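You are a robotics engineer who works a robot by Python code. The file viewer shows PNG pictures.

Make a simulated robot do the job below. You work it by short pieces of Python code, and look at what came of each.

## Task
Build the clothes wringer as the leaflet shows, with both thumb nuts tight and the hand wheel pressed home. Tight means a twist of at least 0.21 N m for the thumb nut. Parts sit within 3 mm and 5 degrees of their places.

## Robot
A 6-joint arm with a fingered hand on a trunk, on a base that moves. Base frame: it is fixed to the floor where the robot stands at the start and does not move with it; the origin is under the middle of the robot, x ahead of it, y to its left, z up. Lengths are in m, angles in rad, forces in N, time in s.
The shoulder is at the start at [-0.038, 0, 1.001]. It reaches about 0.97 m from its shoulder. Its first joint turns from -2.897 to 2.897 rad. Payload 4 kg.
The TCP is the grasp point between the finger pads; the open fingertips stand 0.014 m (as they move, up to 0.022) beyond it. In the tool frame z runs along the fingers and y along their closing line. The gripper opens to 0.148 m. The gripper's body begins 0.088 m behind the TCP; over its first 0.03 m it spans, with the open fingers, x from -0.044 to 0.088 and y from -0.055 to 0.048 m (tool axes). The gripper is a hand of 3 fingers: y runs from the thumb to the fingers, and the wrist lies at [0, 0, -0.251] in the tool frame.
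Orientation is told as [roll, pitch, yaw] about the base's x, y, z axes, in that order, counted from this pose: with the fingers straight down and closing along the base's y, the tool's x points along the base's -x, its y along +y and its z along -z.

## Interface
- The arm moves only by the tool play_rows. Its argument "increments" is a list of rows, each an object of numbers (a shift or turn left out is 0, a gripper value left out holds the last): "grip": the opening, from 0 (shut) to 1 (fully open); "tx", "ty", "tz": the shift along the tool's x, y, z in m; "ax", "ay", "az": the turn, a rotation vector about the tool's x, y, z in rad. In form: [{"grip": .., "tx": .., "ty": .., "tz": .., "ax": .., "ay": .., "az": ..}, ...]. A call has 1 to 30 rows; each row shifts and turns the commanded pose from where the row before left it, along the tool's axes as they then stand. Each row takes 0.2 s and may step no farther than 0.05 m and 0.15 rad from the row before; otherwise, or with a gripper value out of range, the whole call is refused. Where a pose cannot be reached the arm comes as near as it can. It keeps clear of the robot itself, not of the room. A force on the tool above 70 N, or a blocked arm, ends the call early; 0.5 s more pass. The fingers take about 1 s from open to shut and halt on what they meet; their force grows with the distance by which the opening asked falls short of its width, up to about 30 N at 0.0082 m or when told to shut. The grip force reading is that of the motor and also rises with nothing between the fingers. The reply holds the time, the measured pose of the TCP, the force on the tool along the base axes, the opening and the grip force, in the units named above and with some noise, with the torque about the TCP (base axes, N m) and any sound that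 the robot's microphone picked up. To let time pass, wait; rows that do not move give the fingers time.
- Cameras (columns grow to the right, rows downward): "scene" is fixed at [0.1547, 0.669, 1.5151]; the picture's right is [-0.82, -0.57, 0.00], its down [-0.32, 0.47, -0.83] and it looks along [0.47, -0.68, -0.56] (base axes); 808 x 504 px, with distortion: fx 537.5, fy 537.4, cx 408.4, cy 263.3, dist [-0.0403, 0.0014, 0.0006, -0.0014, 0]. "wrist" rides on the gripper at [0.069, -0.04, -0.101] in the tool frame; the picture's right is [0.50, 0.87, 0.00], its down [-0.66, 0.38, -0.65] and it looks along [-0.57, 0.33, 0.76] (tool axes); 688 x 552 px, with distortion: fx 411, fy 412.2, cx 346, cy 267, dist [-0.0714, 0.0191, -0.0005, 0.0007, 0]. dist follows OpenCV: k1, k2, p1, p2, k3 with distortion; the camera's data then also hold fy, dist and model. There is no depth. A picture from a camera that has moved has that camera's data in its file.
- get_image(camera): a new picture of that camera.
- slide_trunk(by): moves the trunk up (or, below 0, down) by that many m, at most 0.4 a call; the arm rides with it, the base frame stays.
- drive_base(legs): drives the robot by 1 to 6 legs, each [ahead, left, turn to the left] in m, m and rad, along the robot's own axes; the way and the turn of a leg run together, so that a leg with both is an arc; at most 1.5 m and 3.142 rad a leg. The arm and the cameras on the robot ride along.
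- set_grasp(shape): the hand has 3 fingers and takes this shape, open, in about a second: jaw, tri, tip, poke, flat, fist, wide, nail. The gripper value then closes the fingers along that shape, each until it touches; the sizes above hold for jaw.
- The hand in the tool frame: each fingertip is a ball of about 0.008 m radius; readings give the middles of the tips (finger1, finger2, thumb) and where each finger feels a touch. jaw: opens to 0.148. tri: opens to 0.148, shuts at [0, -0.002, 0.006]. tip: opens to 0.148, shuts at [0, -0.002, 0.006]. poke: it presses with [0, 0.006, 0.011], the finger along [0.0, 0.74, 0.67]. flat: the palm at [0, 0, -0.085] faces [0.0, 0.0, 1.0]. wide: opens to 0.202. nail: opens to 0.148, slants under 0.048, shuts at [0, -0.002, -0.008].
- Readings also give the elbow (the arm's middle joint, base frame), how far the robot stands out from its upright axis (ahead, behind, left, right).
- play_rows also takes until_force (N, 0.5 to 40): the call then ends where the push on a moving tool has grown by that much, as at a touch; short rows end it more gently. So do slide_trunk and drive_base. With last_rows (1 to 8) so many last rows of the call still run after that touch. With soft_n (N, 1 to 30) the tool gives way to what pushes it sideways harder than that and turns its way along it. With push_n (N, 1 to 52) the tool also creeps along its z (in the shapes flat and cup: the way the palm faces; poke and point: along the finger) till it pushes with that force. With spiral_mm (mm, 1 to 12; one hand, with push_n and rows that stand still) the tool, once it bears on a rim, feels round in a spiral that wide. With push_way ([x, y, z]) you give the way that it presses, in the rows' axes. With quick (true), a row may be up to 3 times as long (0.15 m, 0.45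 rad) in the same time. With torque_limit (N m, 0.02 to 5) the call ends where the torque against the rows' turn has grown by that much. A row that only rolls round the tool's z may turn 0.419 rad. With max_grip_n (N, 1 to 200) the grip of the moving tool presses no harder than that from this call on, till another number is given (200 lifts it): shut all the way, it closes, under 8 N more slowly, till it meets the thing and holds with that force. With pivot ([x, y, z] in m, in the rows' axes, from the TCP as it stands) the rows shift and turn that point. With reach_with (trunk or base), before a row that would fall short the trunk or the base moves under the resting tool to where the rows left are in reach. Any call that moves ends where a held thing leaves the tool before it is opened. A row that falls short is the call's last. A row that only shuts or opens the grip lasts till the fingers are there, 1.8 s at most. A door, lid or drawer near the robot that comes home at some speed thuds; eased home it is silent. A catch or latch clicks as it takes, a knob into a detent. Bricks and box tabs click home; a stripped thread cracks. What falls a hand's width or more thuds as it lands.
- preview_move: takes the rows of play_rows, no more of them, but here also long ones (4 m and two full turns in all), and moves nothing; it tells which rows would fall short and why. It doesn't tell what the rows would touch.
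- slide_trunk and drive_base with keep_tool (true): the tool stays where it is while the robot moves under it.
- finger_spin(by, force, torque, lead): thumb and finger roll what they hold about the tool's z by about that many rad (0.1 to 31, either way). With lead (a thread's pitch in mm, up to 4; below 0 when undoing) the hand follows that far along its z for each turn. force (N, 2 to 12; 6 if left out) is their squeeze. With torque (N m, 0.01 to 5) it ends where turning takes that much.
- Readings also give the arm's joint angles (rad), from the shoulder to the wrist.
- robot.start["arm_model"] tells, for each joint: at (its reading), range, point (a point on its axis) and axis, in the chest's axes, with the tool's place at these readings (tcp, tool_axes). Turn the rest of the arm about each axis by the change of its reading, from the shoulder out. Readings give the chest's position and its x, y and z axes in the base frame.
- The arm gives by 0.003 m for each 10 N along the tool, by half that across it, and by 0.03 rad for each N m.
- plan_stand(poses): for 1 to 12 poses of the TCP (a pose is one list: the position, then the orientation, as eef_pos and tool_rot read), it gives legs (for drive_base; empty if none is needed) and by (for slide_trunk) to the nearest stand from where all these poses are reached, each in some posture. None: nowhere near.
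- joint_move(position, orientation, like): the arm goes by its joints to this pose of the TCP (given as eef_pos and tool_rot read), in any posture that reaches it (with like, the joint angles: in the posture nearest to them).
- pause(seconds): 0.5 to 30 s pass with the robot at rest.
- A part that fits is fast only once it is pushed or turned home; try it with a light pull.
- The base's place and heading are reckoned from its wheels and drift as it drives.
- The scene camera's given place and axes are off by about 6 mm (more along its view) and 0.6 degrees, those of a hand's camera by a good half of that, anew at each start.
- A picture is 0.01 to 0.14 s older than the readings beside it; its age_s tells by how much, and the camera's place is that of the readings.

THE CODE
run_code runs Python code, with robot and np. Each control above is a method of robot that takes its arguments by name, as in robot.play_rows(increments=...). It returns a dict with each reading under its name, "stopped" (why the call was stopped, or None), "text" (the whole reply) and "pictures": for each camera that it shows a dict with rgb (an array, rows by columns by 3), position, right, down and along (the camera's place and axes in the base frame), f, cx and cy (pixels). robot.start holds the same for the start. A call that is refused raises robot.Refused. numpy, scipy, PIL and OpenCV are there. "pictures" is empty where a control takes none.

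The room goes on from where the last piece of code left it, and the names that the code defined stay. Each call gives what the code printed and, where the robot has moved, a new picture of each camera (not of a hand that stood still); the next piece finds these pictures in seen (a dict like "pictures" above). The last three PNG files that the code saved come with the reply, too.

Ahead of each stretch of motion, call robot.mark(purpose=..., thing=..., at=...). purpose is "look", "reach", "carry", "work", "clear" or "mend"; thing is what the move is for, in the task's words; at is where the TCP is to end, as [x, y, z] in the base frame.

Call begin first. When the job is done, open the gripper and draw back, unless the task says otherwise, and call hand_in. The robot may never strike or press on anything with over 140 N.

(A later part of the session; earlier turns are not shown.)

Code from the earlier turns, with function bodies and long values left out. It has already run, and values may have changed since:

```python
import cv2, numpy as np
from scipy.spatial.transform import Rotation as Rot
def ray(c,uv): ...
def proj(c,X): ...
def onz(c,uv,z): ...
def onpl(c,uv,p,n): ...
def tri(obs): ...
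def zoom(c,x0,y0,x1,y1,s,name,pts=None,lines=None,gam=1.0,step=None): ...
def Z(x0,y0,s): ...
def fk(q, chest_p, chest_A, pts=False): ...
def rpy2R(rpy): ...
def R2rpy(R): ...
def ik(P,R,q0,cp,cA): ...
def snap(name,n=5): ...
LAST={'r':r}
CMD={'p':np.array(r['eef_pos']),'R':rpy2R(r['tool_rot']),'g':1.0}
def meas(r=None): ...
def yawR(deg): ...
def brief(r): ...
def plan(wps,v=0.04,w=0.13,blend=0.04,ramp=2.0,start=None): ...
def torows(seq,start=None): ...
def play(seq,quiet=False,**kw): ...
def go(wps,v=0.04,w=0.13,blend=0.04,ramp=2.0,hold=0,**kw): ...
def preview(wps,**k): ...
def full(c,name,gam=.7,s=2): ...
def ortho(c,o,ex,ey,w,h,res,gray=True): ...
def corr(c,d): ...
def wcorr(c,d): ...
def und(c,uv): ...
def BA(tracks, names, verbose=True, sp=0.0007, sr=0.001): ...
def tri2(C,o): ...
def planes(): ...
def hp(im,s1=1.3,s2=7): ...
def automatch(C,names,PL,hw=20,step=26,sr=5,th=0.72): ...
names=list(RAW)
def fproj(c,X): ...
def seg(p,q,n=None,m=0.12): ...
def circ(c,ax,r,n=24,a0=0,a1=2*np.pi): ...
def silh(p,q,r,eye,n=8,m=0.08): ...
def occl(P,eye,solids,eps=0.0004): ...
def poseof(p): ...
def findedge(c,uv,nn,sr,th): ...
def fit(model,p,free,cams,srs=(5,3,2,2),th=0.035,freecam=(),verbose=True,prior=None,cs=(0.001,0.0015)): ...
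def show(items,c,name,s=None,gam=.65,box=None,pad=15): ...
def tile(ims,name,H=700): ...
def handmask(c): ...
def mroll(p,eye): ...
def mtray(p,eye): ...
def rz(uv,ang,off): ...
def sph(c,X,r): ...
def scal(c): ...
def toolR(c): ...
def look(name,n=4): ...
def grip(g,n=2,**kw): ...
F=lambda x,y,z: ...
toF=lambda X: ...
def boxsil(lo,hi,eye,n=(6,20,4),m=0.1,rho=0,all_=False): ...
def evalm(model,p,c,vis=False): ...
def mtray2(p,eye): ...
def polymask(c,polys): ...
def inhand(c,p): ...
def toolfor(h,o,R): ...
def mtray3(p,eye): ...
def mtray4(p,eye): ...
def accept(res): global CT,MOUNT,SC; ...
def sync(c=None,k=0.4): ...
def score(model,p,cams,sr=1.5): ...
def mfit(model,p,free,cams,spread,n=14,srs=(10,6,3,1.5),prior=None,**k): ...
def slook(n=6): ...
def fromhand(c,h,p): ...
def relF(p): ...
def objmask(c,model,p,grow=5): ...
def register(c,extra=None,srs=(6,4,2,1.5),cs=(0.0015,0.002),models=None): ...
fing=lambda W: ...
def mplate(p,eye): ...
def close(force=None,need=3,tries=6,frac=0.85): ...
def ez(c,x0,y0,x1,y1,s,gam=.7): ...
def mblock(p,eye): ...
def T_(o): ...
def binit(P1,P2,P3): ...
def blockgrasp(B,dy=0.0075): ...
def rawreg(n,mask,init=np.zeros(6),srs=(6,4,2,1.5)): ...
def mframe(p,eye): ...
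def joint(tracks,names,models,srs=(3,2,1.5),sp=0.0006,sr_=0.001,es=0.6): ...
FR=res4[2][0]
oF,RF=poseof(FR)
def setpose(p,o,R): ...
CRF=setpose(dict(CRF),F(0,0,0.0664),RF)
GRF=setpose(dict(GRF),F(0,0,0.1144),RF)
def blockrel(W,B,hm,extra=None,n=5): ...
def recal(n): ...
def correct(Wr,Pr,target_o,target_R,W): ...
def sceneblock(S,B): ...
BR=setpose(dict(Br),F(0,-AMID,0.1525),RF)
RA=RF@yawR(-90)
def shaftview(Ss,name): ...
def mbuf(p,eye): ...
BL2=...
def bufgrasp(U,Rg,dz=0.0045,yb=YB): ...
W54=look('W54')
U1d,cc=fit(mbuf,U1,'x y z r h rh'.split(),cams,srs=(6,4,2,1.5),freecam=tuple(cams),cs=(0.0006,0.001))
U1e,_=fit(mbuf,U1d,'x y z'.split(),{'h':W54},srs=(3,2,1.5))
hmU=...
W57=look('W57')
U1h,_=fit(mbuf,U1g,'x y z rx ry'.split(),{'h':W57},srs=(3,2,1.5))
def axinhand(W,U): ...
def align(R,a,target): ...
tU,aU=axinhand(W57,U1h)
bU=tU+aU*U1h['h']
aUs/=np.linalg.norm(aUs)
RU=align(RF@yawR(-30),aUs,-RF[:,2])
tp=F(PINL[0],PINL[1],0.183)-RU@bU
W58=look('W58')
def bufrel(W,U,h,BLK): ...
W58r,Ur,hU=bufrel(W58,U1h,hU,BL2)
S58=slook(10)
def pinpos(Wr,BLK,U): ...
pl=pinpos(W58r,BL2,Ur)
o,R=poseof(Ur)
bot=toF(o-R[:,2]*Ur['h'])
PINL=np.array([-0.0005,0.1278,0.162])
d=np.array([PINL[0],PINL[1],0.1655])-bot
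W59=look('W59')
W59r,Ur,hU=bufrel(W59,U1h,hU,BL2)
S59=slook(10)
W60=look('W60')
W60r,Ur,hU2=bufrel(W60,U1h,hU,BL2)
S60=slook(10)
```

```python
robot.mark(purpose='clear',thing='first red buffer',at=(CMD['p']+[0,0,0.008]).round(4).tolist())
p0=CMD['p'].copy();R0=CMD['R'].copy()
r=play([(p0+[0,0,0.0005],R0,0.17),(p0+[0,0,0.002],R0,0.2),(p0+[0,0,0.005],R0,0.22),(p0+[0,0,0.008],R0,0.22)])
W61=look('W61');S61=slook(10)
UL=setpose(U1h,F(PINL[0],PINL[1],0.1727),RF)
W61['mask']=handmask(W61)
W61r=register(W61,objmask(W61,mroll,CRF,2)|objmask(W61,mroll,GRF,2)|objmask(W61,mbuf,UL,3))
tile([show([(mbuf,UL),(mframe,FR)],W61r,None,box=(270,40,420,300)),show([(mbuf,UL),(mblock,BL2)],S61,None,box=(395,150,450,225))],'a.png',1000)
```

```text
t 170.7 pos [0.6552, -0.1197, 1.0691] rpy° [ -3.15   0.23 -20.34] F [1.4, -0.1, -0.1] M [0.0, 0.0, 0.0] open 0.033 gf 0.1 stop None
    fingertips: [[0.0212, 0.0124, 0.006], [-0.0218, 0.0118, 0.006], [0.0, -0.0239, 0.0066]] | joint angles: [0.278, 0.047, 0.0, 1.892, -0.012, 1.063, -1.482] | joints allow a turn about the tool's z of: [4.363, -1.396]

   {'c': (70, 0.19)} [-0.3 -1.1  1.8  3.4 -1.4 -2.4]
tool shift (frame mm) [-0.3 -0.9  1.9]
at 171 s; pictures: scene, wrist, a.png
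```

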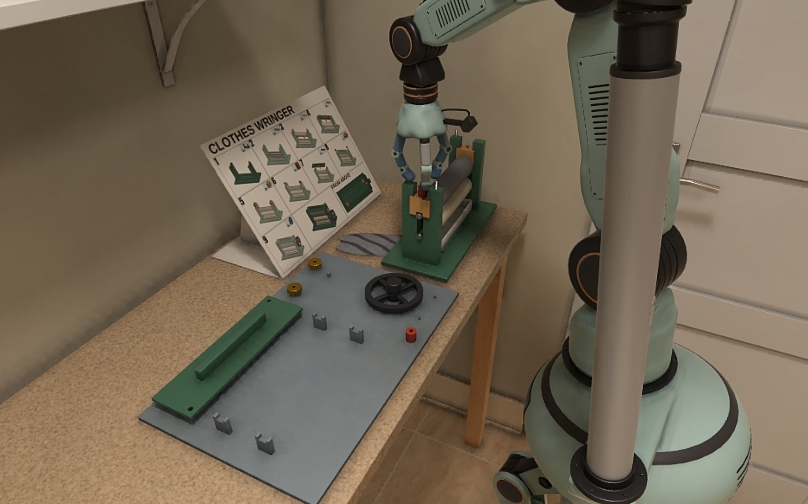

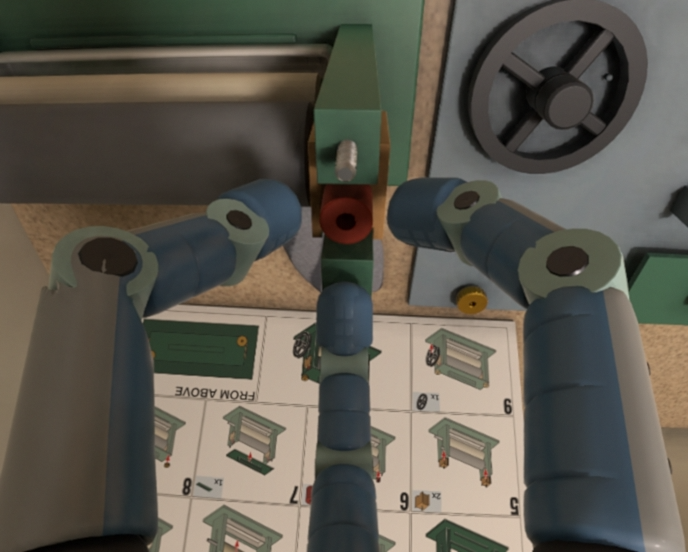

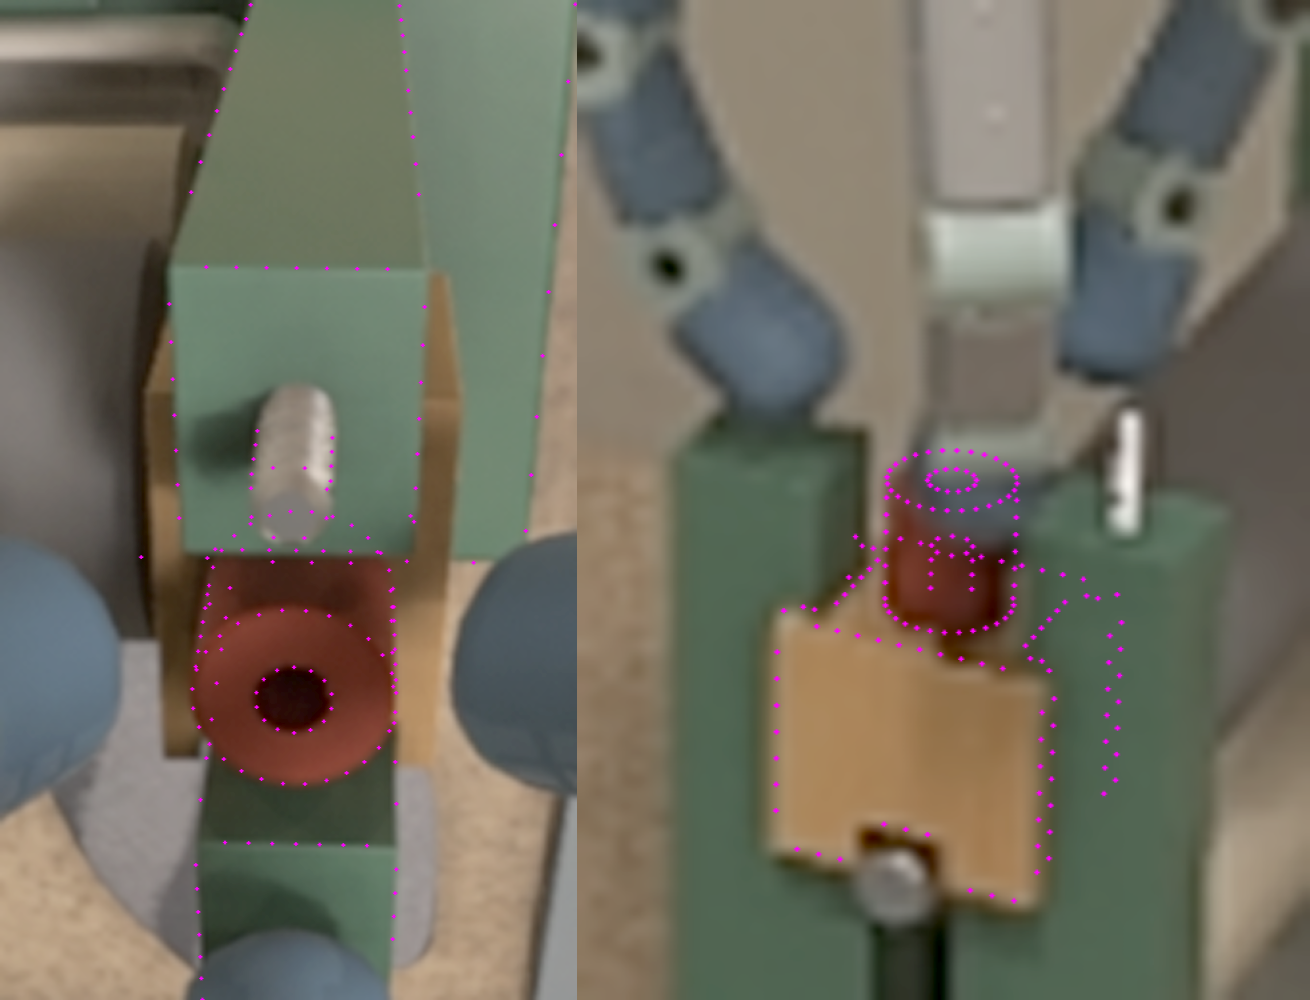

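```python
U2=dict(U1d,x=0.5425,y=0.0886,z=0.8905)
Rg=yawR(-70);pU=np.array([0.5425,0.0886,0.894])
wps=[(F(0.0,0.135,0.218),None),(F(-0.03,0.21,0.21),yawR(-35)),(pU+[0,0,0.045],Rg)]
preview(wps+[(pU,Rg)])
robot.mark(purpose='reach',thing='second red buffer',at=pU.round(4).tolist())
r=go(wps,v=0.04,w=0.13,blend=0.05)
W62=look('W62');W62['mask']=handmask(W62)
U2=mfit(mbuf,U2,'x y z'.split(),{'w':W62},dict(x=.002,y=.002,z=.001),n=5,srs=(8,5,3,1.5))
show([(mbuf,U2)],W62,'a.png')
```

```text
every row is in reach
fingertips at the last pose, as now bent (base frame): [[0.554, 0.109, 0.889], [0.554, 0.066, 0.888], [0.518, 0.089, 0.891]]
t 173.7 pos [0.5427, 0.0882, 0.9393] rpy° [ -3.21   0.11 -90.36] F [0.0, 0.6, 0.5] M [0.03, -0.02, -0.01] open 0.0329 gf 0.0 stop None
    fingertips: [[0.0212, 0.0124, 0.006], [-0.0213, 0.0122, 0.0056], [0.0, -0.0239, 0.0066]] | joint angles: [-0.291, 0.026, 0.0, 2.395, -0.042, 0.623, 0.328] | joints allow a turn about the tool's z of: [2.618, -3.316]
score 66.8
x=0.5436±0.1, y=0.0887±0.2, z=0.8917±0.5
   {'w': (70, 0.11)}
at 174 s; pictures: scene, wrist, a.png
```

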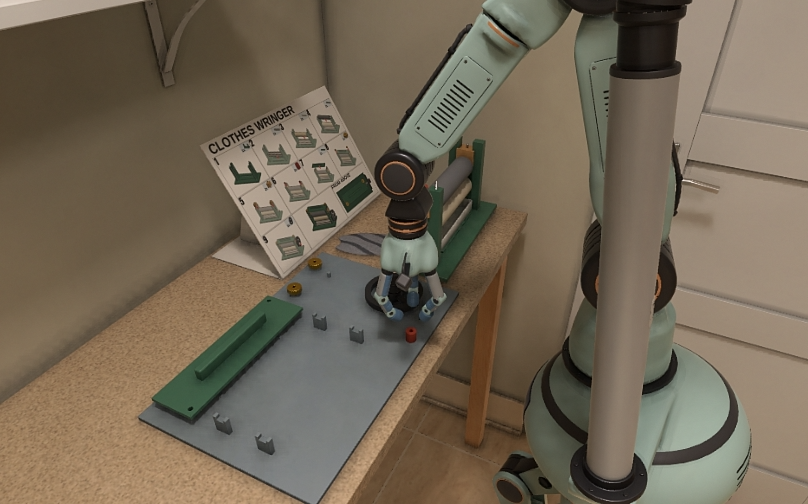

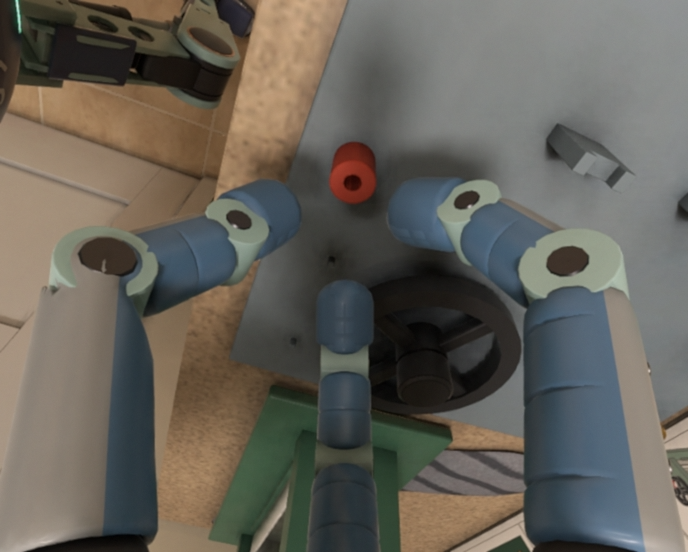

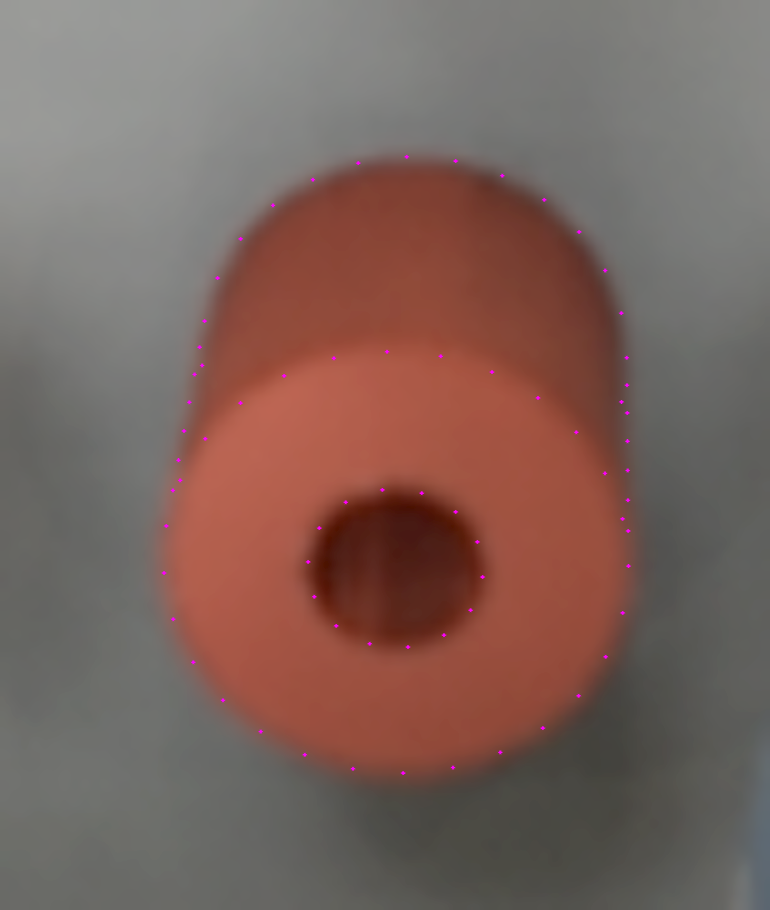

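```python
R0=np.diag([-1.,1,-1])
print(np.degrees(R2rpy(CMD['R'])),np.degrees(R2rpy(RA)))
W62=look('W62');W62['mask']=handmask(W62)
U2=mfit(mbuf,U2,'x y z'.split(),{'w':W62},dict(x=.002,y=.002,z=.001),n=3,srs=(5,3,1.5))
U2b,_=fit(mbuf,dict(U2,z=0.8907),'x y'.split(),{'w':W62},srs=(3,2,1.5));print(CMD['p']-W62['tool'][0])
import types
used=set()
for k,f in list(globals().items()):
    if isinstance(f,types.FunctionType):
        def names(c):
            s=set(c.co_names)
            for x in c.co_consts:
                if isinstance(x,types.CodeType): s|=names(x)
            return s
        if f.__globals__ is globals(): used|={n for n in names(f.__code__) if n in globals() and not callable(globals()[n])}
print(sorted(used))
```

```text
[ -3.2659   0.3438 -90.3973] [  0.2666  -0.6374 -80.4916]
score 66.5
x=0.5436±0.1, y=0.0887±0.2, z=0.8917±0.5
   {'w': (70, 0.12)} 
x=0.5438±0.0, y=0.0883±0.1
   {'w': (70, 0.15)} 
[-0.0001  0.0002 -0.0004]
['AM', 'CAL', 'CMD', 'CRF', 'CT', 'CT0', 'DV', 'FR', 'GRF', 'Image', 'LAST', 'MOUNT', 'PTS', 'R0', 'RAW', 'RCT', 'RF', 'SC', 'VIEWS', 'X', 'ZT', 'c_', 'cv2', 'hmU', 'lfTL', 'm', 'np', 'oF', 'robot']
at 174 s; pictures: none, as the robot has not moved
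```

```python
Rg=yawR(-83);pU=np.array([0.5437,0.0886,0.8945])
r=go([(pU+[0,0,0.018],Rg),(pU,Rg)],v=0.018,w=0.08,ramp=1.5,hold=1)
W63=look('W63');W63['mask']=handmask(W63)
U2e,_=fit(mbuf,U2,'x y z'.split(),{'h':W63},srs=(5,3,2,1.5));print(inhand(W63,U2e)[0])
tile([show([(mbuf,U2e)],W63,None,box=(290,170,400,300)),show([(mbuf,U1e)],W54,None,box=(290,170,400,300))],'a.png')
```

```text
t 175.2 pos [0.5436, 0.0874, 0.8957] rpy° [ -0.17   0.17 -82.85] F [0.3, 0.3, 0.8] M [-0.02, 0.03, -0.03] open 0.0329 gf 0.1 stop None
    fingertips: [[0.0212, 0.0124, 0.006], [-0.0213, 0.0122, 0.0056], [0.0, -0.0239, 0.0066]] | joint angles: [-0.297, 0.127, 0.0, 2.457, -0.103, 0.412, 0.265] | joints allow a turn about the tool's z of: [2.618, -3.316]
x=0.5427±0.1, y=0.0884±0.2, z=0.8924±0.3
   {'h': (69, 0.17)} 
[ 0.0008 -0.0009  0.0027]
at 175 s; pictures: scene, wrist, a.png
```

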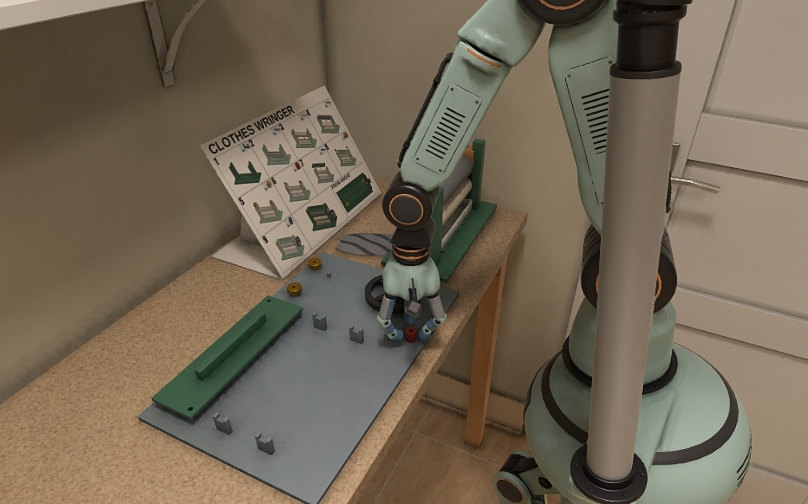

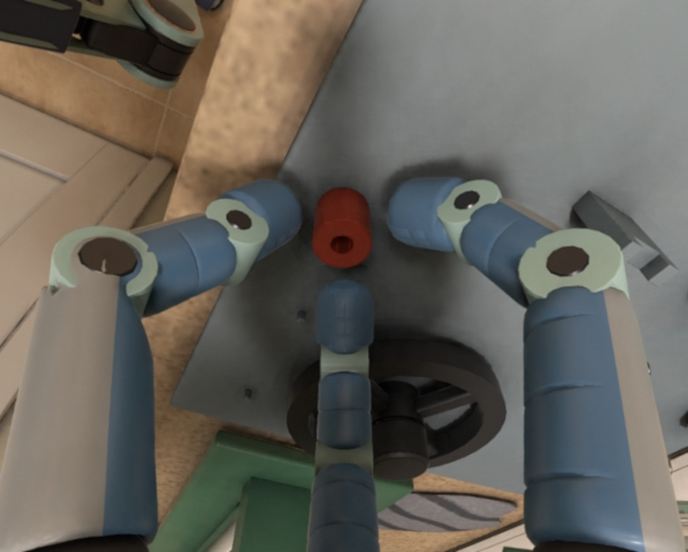

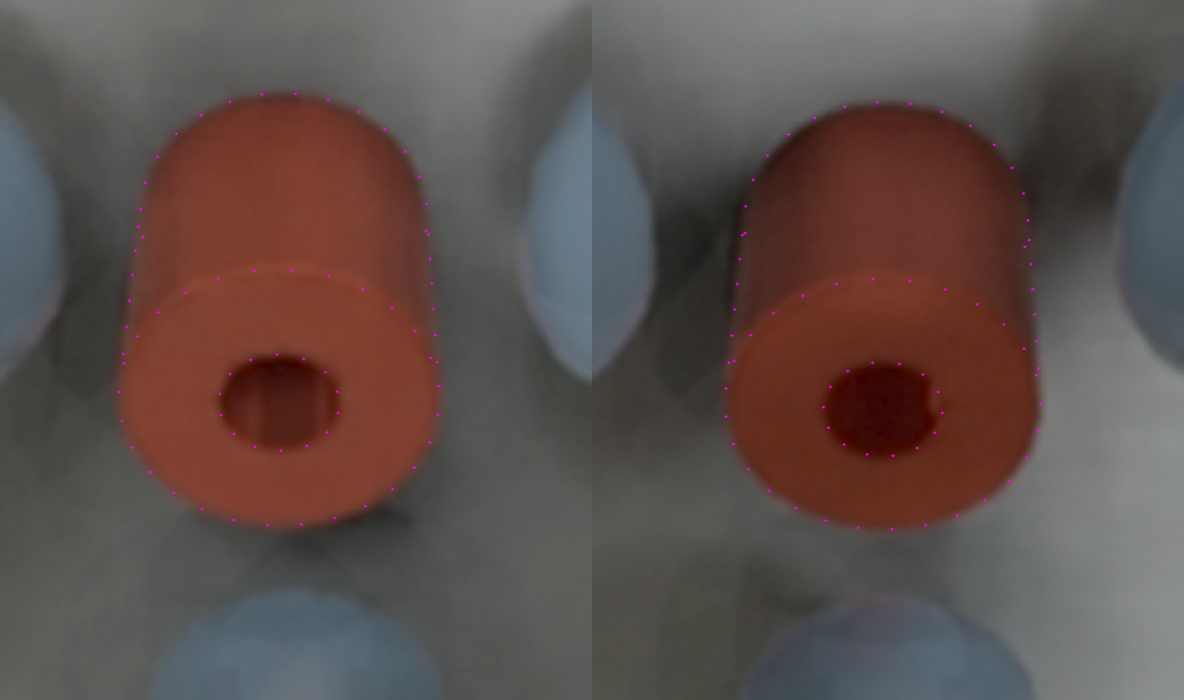

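```python
r=close(4)
robot.mark(purpose='carry',thing='second red buffer',at=F(0,-0.128,0.182).round(4).tolist())
r=go([(CMD['p']+[0,0,0.03],None)],v=0.015,ramp=1)
W64=look('W64');W64['mask']=hmU
U2g,_=fit(mbuf,fromhand(W64,inhand(W63,U2e),U2e),'x y z rx ry'.split(),{'h':W64},srs=(4,3,2,1.5));print(axinhand(W64,U2g))
show([(mbuf,U2g)],W64,'a.png',pad=40)
```

```text
t 176.8 pos [0.5436, 0.0874, 0.8958] rpy° [ -0.17   0.17 -82.85] F [0.4, 1.0, -0.3] M [0.02, -0.01, -0.02] open 0.0165 gf 3.6 stop None
    mean force: [0.0, 0.06, 0.12] | fingertips: [[0.0145, 0.008, 0.006], [-0.0125, 0.0068, 0.0059], [-0.0002, -0.0163, 0.0056]] | touch: [[0.0086, 0.0061, 0.0061], [-0.0055, 0.0049, 0.0068], [0.0011, -0.0107, 0.0056]] | joint angles: [-0.297, 0.127, 0.0, 2.457, -0.105, 0.412, 0.265] | joints allow a turn about the tool's z of: [2.618, -3.316]
t 177.9 pos [0.5426, 0.0878, 0.9256] rpy° [ -0.17   0.17 -82.85] F [0.8, 0.4, 0.1] M [0.0, -0.02, -0.02] open 0.0173 gf 3.7 stop None
    fingertips: [[0.0145, 0.008, 0.006], [-0.0125, 0.0068, 0.0059], [-0.0002, -0.0163, 0.0056]] | touch: [[0.0076, 0.0056, 0.0058], [-0.0072, 0.006, 0.0059], [0.0015, -0.0098, 0.005]] | joint angles: [-0.3, 0.04, 0.0, 2.44, -0.086, 0.515, 0.25] | joints allow a turn about the tool's z of: [2.793, -3.142]
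x=0.5435±0.2, y=0.0887±0.3, z=0.9231±0.4, rx=-1.67°±0.38, ry=2.91°±0.46
   {'h': (43, 0.16)} 
(array([0.0009, 0.0004, 0.0025]), array([-0.0271, -0.0514,  0.9983]))
at 178 s; pictures: scene, wrist, a.png
```

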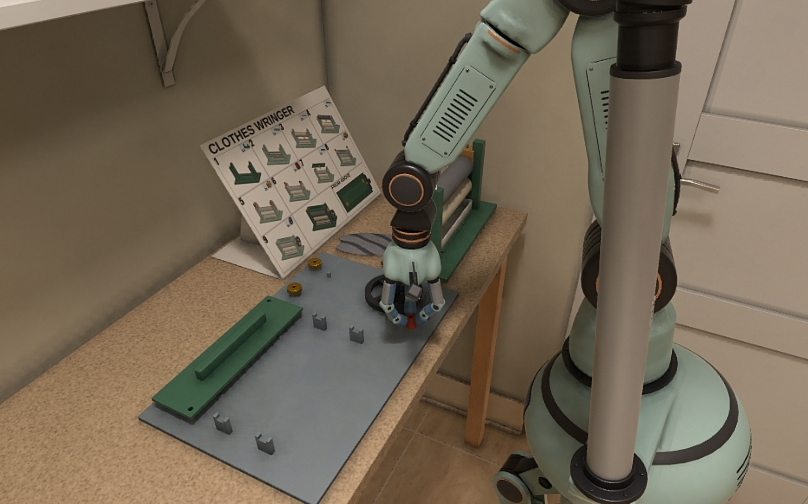

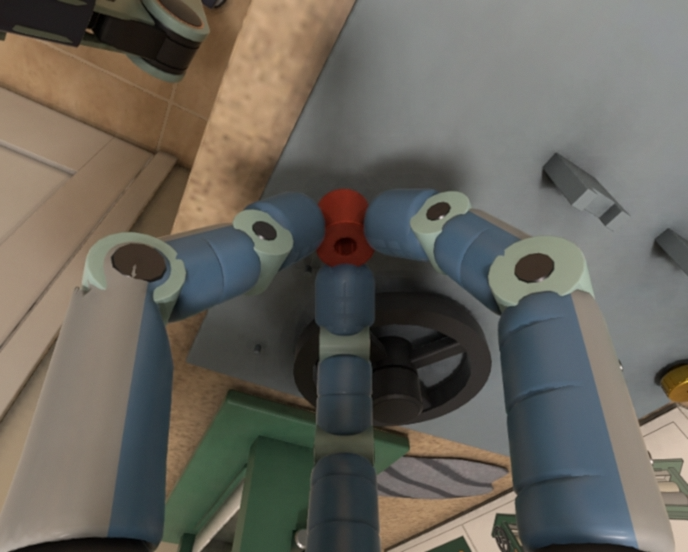

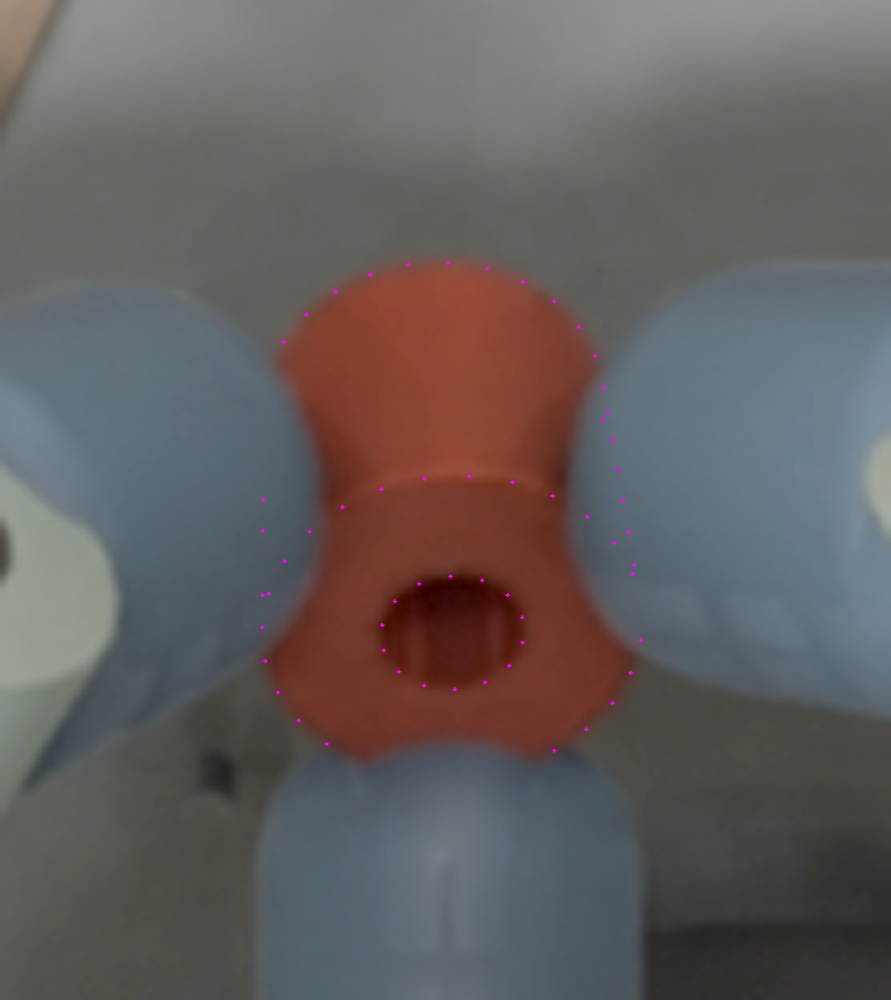

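```python
tU,aU=axinhand(W64,U2g);bU=tU+aU*U2g['h']
aUs=np.array([0,0,1.])*0.25+0.75*aU;aUs/=np.linalg.norm(aUs)
RU=align(RA,aUs,-RF[:,2]);print(np.degrees(R2rpy(RU)))
tp=F(0,-0.128,0.184)-RU@bU
r=go([(F(-0.075,0.32,0.14),None),(F(-0.06,0.2,0.228),RU),(F(-0.005,-0.07,0.228),RU),(tp,RU)],v=0.04,w=0.1,blend=0.06,hold=1)
W65=look('W65');hU=inhand(W64,U2g)
W65r,Ur,hU=bufrel(W65,U2g,hU,BR);S65=slook(10)
pr=pinpos(W65r,BR,Ur);print(pr*1e3)
tile([show([(mbuf,Ur),(mblock,BR),(mframe,FR)],W65r,None,box=(250,60,450,300)),show([(mbuf,Ur),(mblock,BR),(mframe,FR)],S65,None,box=(440,110,495,175))],'a.png',1000)
```

```text
[  2.4776   0.5258 -80.4637]
t 181.7 pos [0.698, -0.3759, 1.0867] rpy° [  2.64   0.57 -80.5 ] F [-0.2, 1.2, -0.2] M [-0.02, 0.0, 0.0] open 0.017 gf 3.8 stop None
    fingertips: [[0.0133, 0.0071, 0.0049], [-0.0125, 0.0068, 0.0059], [-0.0002, -0.0163, 0.0056]] | touch: [[0.0085, 0.0044, 0.0057], [-0.0072, 0.0036, 0.0065], [0.0018, -0.0101, 0.0053]] | joint angles: [0.761, 0.469, 0.0, 1.244, 0.155, 1.299, -0.958] | joints allow a turn about the tool's z of: [3.84, -1.92]
x=0.6980±0.2, y=-0.3740±0.3, z=1.0849±0.4, rx=-0.45°±0.38, ry=-1.85°±0.42
   {'h': (41, 0.15)} 

   {'c': (79, 0.18)} [-0.2  0.   1.6  2.2 -1.4  1.4]
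tool shift (frame mm) [0.1 0.3 1.6]
top [  -1.9 -129.6  205.7] bottom [  -1.4 -129.6  185.9] axis [-0.028 -0.001  1.   ] in hand [ 0.0016 -0.0001  0.0014]
x=0.6993±0.1, y=-0.3724±0.1
   {'w': (40, 0.25)} 
[  -0.706  -127.9128  152.5043]
at 182 s; pictures: scene, wrist, a.png
```

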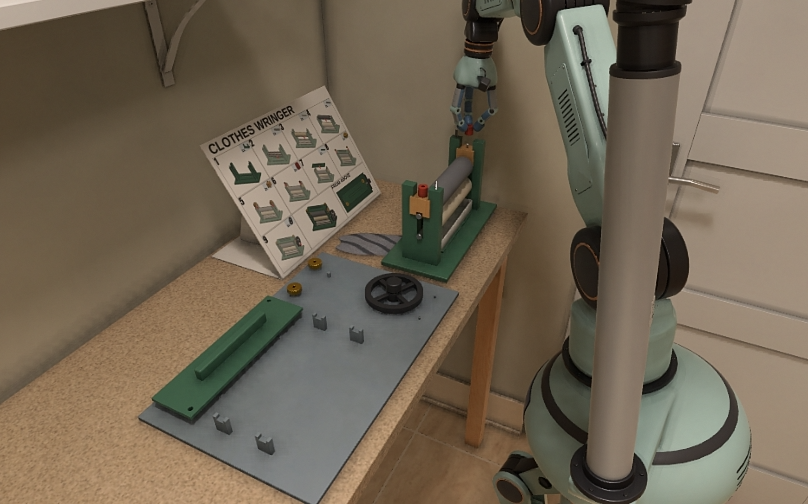

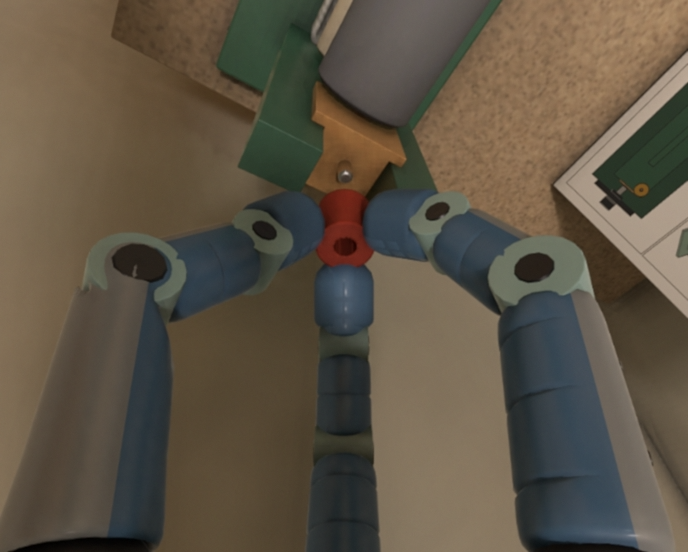

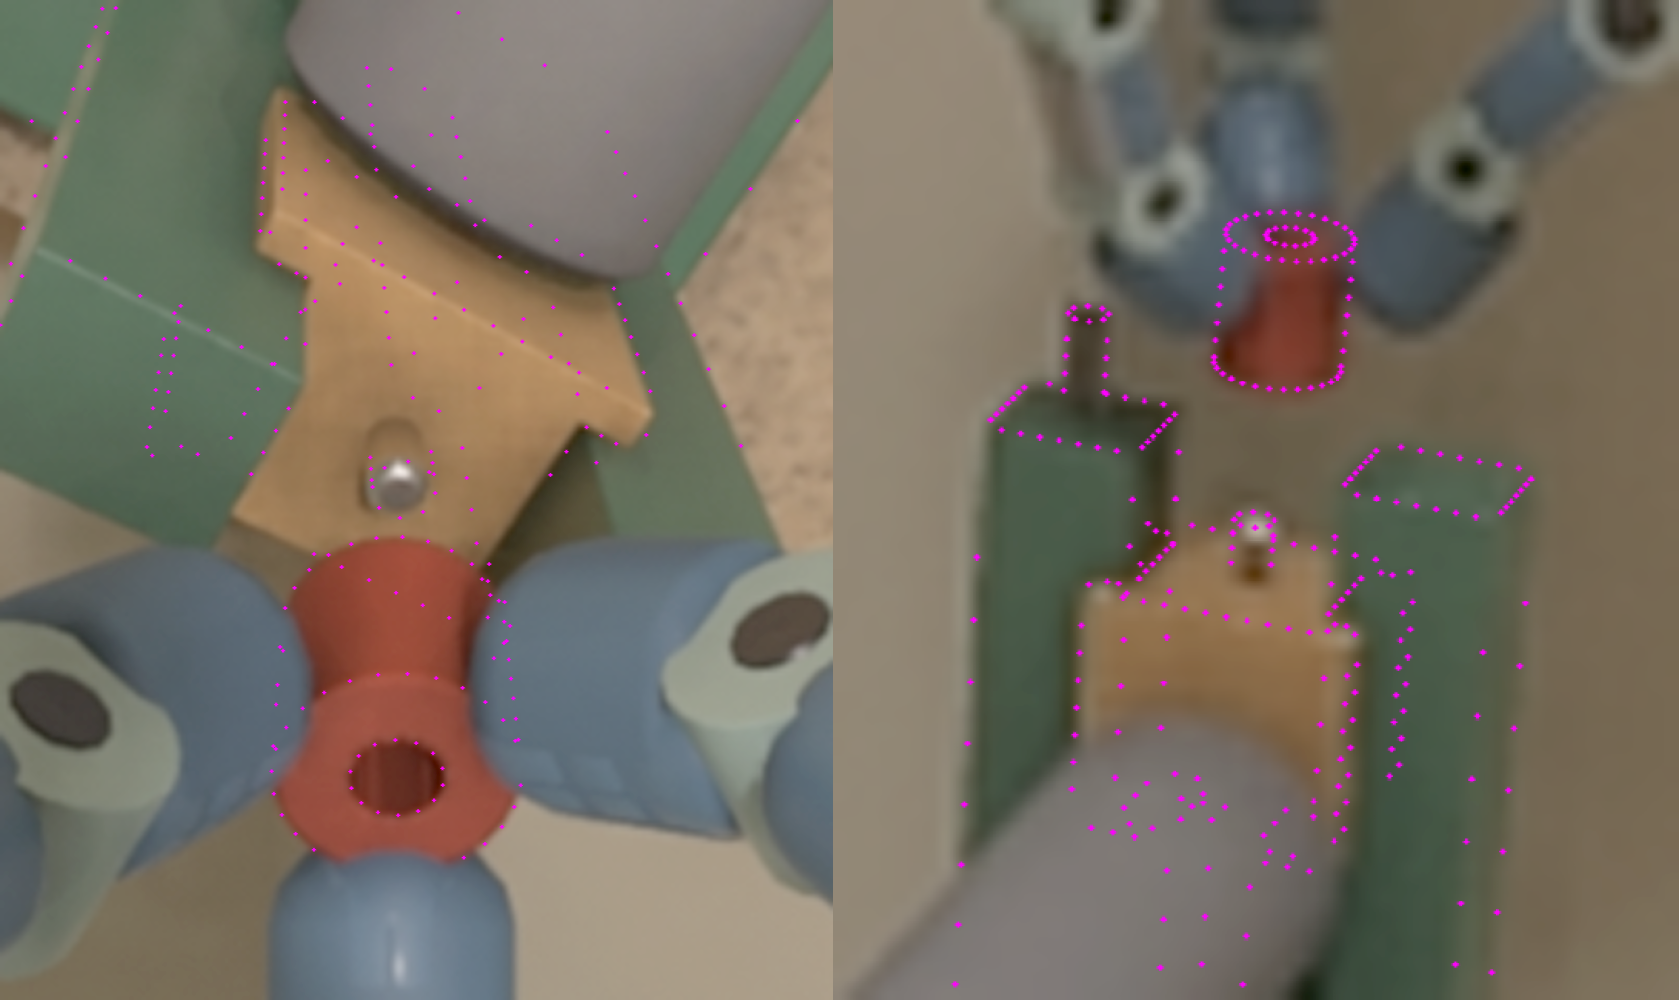

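```python
PINR=np.array([-0.0006,-0.1279,0.162])
d=np.array([PINR[0],PINR[1],0.1655])-np.array([-0.0012,-0.1299,0.1853]);print(d)
r=go([(CMD['p']+RF@(d*[1,1,.5]),None),(CMD['p']+RF@d,None)],v=0.008,ramp=1,hold=1)
W66=look('W66');W66r,Ur,hU=bufrel(W66,U2g,hU,BR);S66=slook(10)
print([ (toF(W66r['tool'][0]+W66r['tool'][1]@t)*1e3).round(1) for t in np.array(LAST['r']['fingertips'])])
print(pinpos(W66r,BR,Ur)*1e3)
BR2=setpose(BR,F(PINR[0],PINR[1],0.1525),RF)
tile([show([(mbuf,Ur),(mblock,BR2),(mframe,FR)],W66r,None,box=(250,60,450,300)),show([(mbuf,Ur),(mblock,BR2)],S66,None,box=(440,110,495,175))],'a.png',1000)
```

```text
[ 0.0006  0.002  -0.0198]
t 182.8 pos [0.6985, -0.3712, 1.0674] rpy° [  2.75   0.52 -80.44] F [-0.2, -0.6, -1.4] M [0.01, 0.03, 0.0] open 0.017 gf 4.1 stop None
    fingertips: [[0.0133, 0.0071, 0.0049], [-0.0125, 0.0068, 0.0059], [-0.0002, -0.0163, 0.0056]] | touch: [[0.008, 0.0049, 0.0054], [-0.007, 0.0041, 0.0062], [0.0008, -0.0102, 0.0051]] | joint angles: [0.75, 0.475, 0.0, 1.293, 0.155, 1.243, -0.956] | joints allow a turn about the tool's z of: [3.84, -1.92]
x=0.6986±0.2, y=-0.3701±0.3, z=1.0662±0.5, rx=-0.79°±0.40, ry=-1.44°±0.42
   {'h': (42, 0.19)} 

   {'c': (73, 0.21)} [ 0.2 -0.4  0.4  0.3 -2.3  1. ]
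tool shift (frame mm) [ 0.5 -0.5  0.5]
top [  -0.4 -126.4  186. ] bottom [  -0.  -126.5  166.2] axis [-0.021  0.006  1.   ] in hand [ 0.0017 -0.0002  0.0012]
[array([   7. , -114.8,  182.8]), array([   6.7, -140.5,  181.3]), array([ -16.3, -128.2,  180.8])]
x=0.6987±0.2, y=-0.3725±0.1
   {'w': (16, 0.08)} 
[  -1.2526 -127.9603  152.5063]
at 183 s; pictures: scene, wrist, a.png
```

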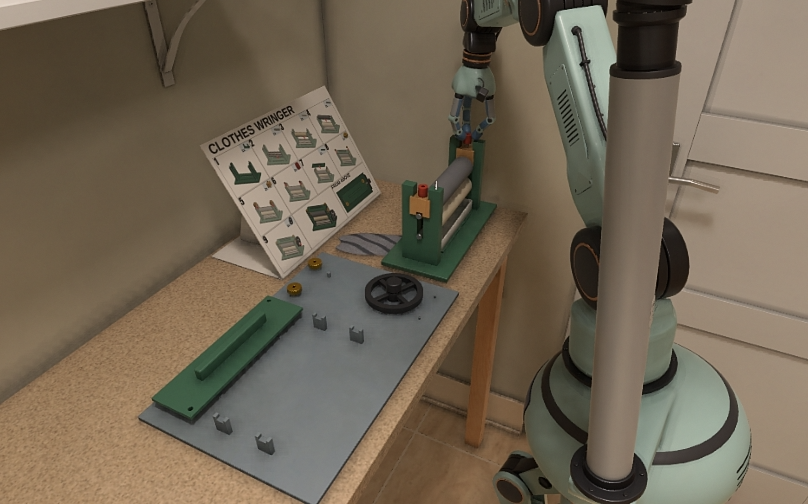

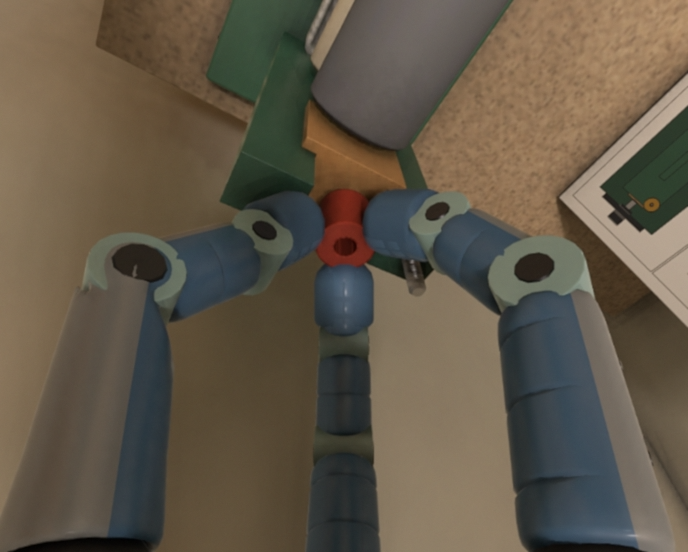

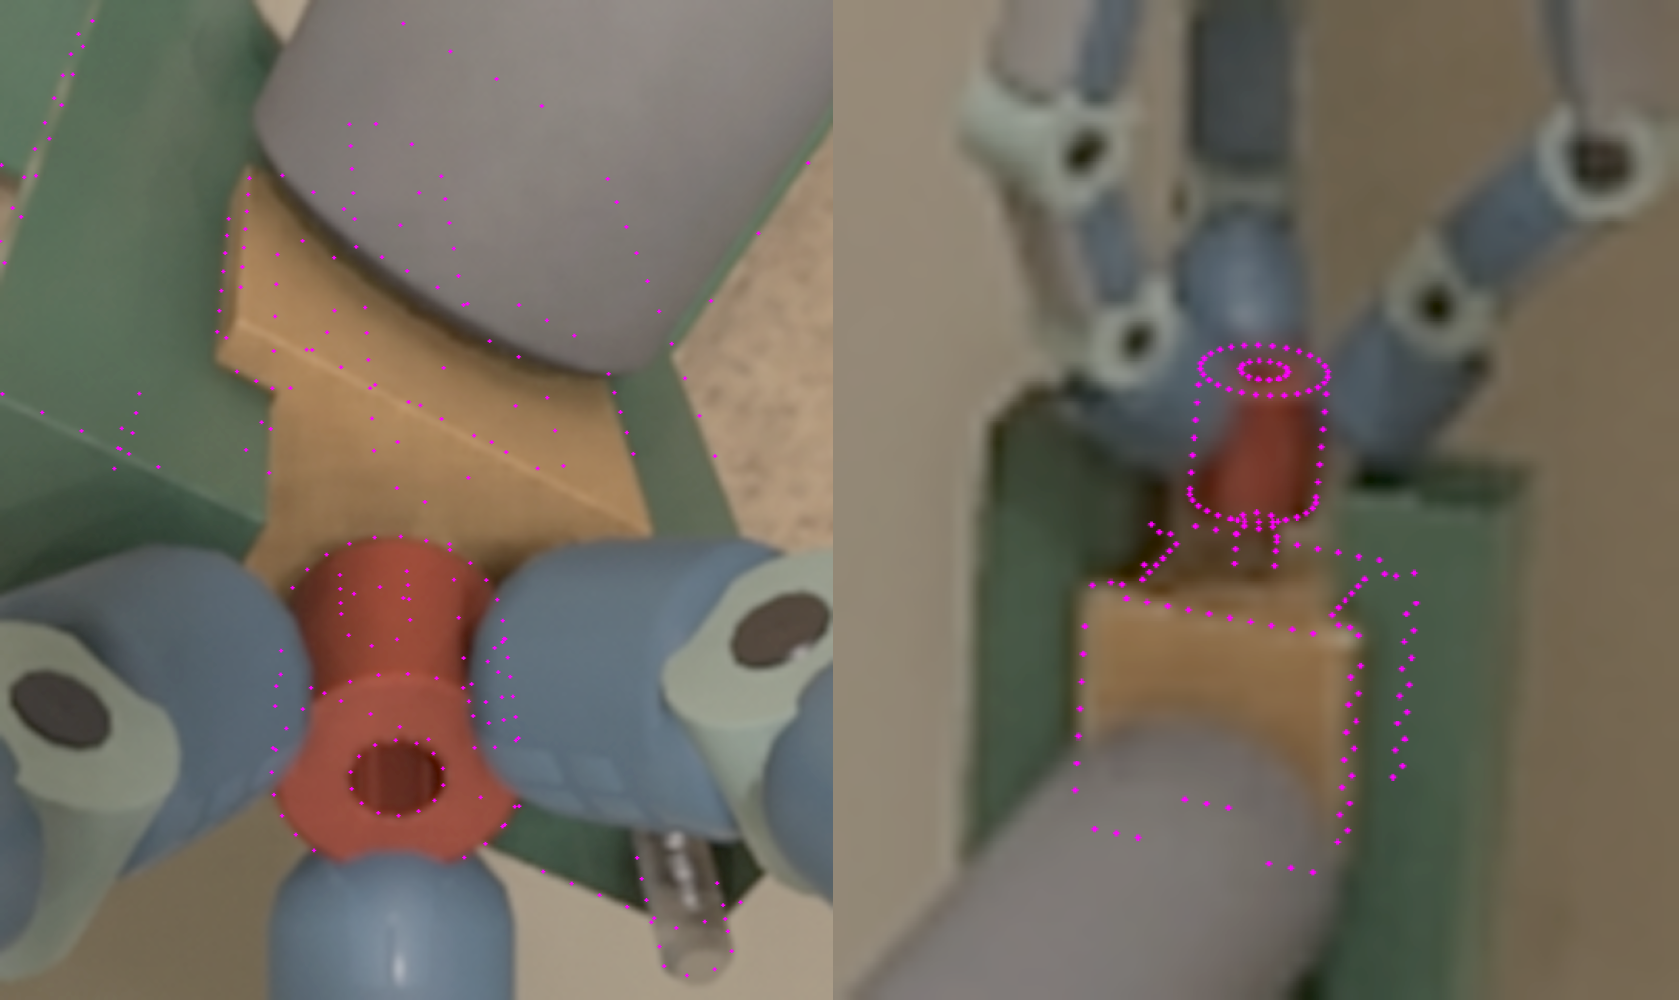

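```python
o,R=poseof(Ur);bot=F(0.00025,-0.127,0.1654);dR=Rot.from_rotvec(RF[:,1]*np.radians(4)).as_matrix()
tpos=W66r['tool'][0];new=F(-0.0008,-0.1279,0.1638)+dR@(tpos-bot)
r=go([(CMD['p']+new-tpos,dR@CMD['R'])],v=0.003,w=0.025,ramp=1,hold=1)
W67=look('W67');W67r,Ur,hU=bufrel(W67,U2g,hU,BR2);S67=slook(10)
print([ (toF(W67r['tool'][0]+W67r['tool'][1]@t)*1e3).round(1) for t in np.array(LAST['r']['fingertips'])])
print(pinpos(W67r,BR2,Ur)*1e3)
tile([show([(mbuf,Ur),(mblock,BR2),(mframe,FR)],W67r,None,box=(250,60,450,300)),show([(mbuf,Ur),(mblock,BR2)],S67,None,box=(440,110,495,175))],'a.png',1000)
```

```text
t 183.9 pos [0.7002, -0.3721, 1.0667] rpy° [ -1.66   0.57 -80.56] F [0.1, 0.0, 0.4] M [-0.02, 0.0, -0.02] open 0.0173 gf 4.0 stop None
    fingertips: [[0.0129, 0.0068, 0.0049], [-0.013, 0.0067, 0.0054], [-0.0002, -0.0163, 0.0056]] | touch: [[0.0082, 0.0049, 0.0047], [-0.0072, 0.0033, 0.0051], [0.001, -0.0102, 0.0051]] | joint angles: [0.724, 0.511, 0.0, 1.229, 0.087, 1.311, -0.906] | joints allow a turn about the tool's z of: [3.84, -2.094]
x=0.6999±0.2, y=-0.3714±0.3, z=1.0654±0.5, rx=-0.24°±0.45, ry=2.01°±0.44
   {'h': (40, 0.15)} 

   {'c': (71, 0.22)} [-1.   0.1 -0.2  1.1 -2.9 -1. ]
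tool shift (frame mm) [-0.7  0.3 -0.2]
top [  -0.5 -127.1  184.4] bottom [  -1.3 -126.8  164.6] axis [ 0.037 -0.012  0.999] in hand [ 0.0015 -0.0002  0.0012]
[array([   6.4, -115.6,  180.7]), array([   6.2, -141.5,  179.7]), array([ -16.8, -128.6,  180.5])]
x=0.6988±0.2, y=-0.3725±0.1
   {'w': (13, 0.08)} 
[  -1.2385 -127.9498  152.5024]
at 184 s; pictures: scene, wrist, a.png
```

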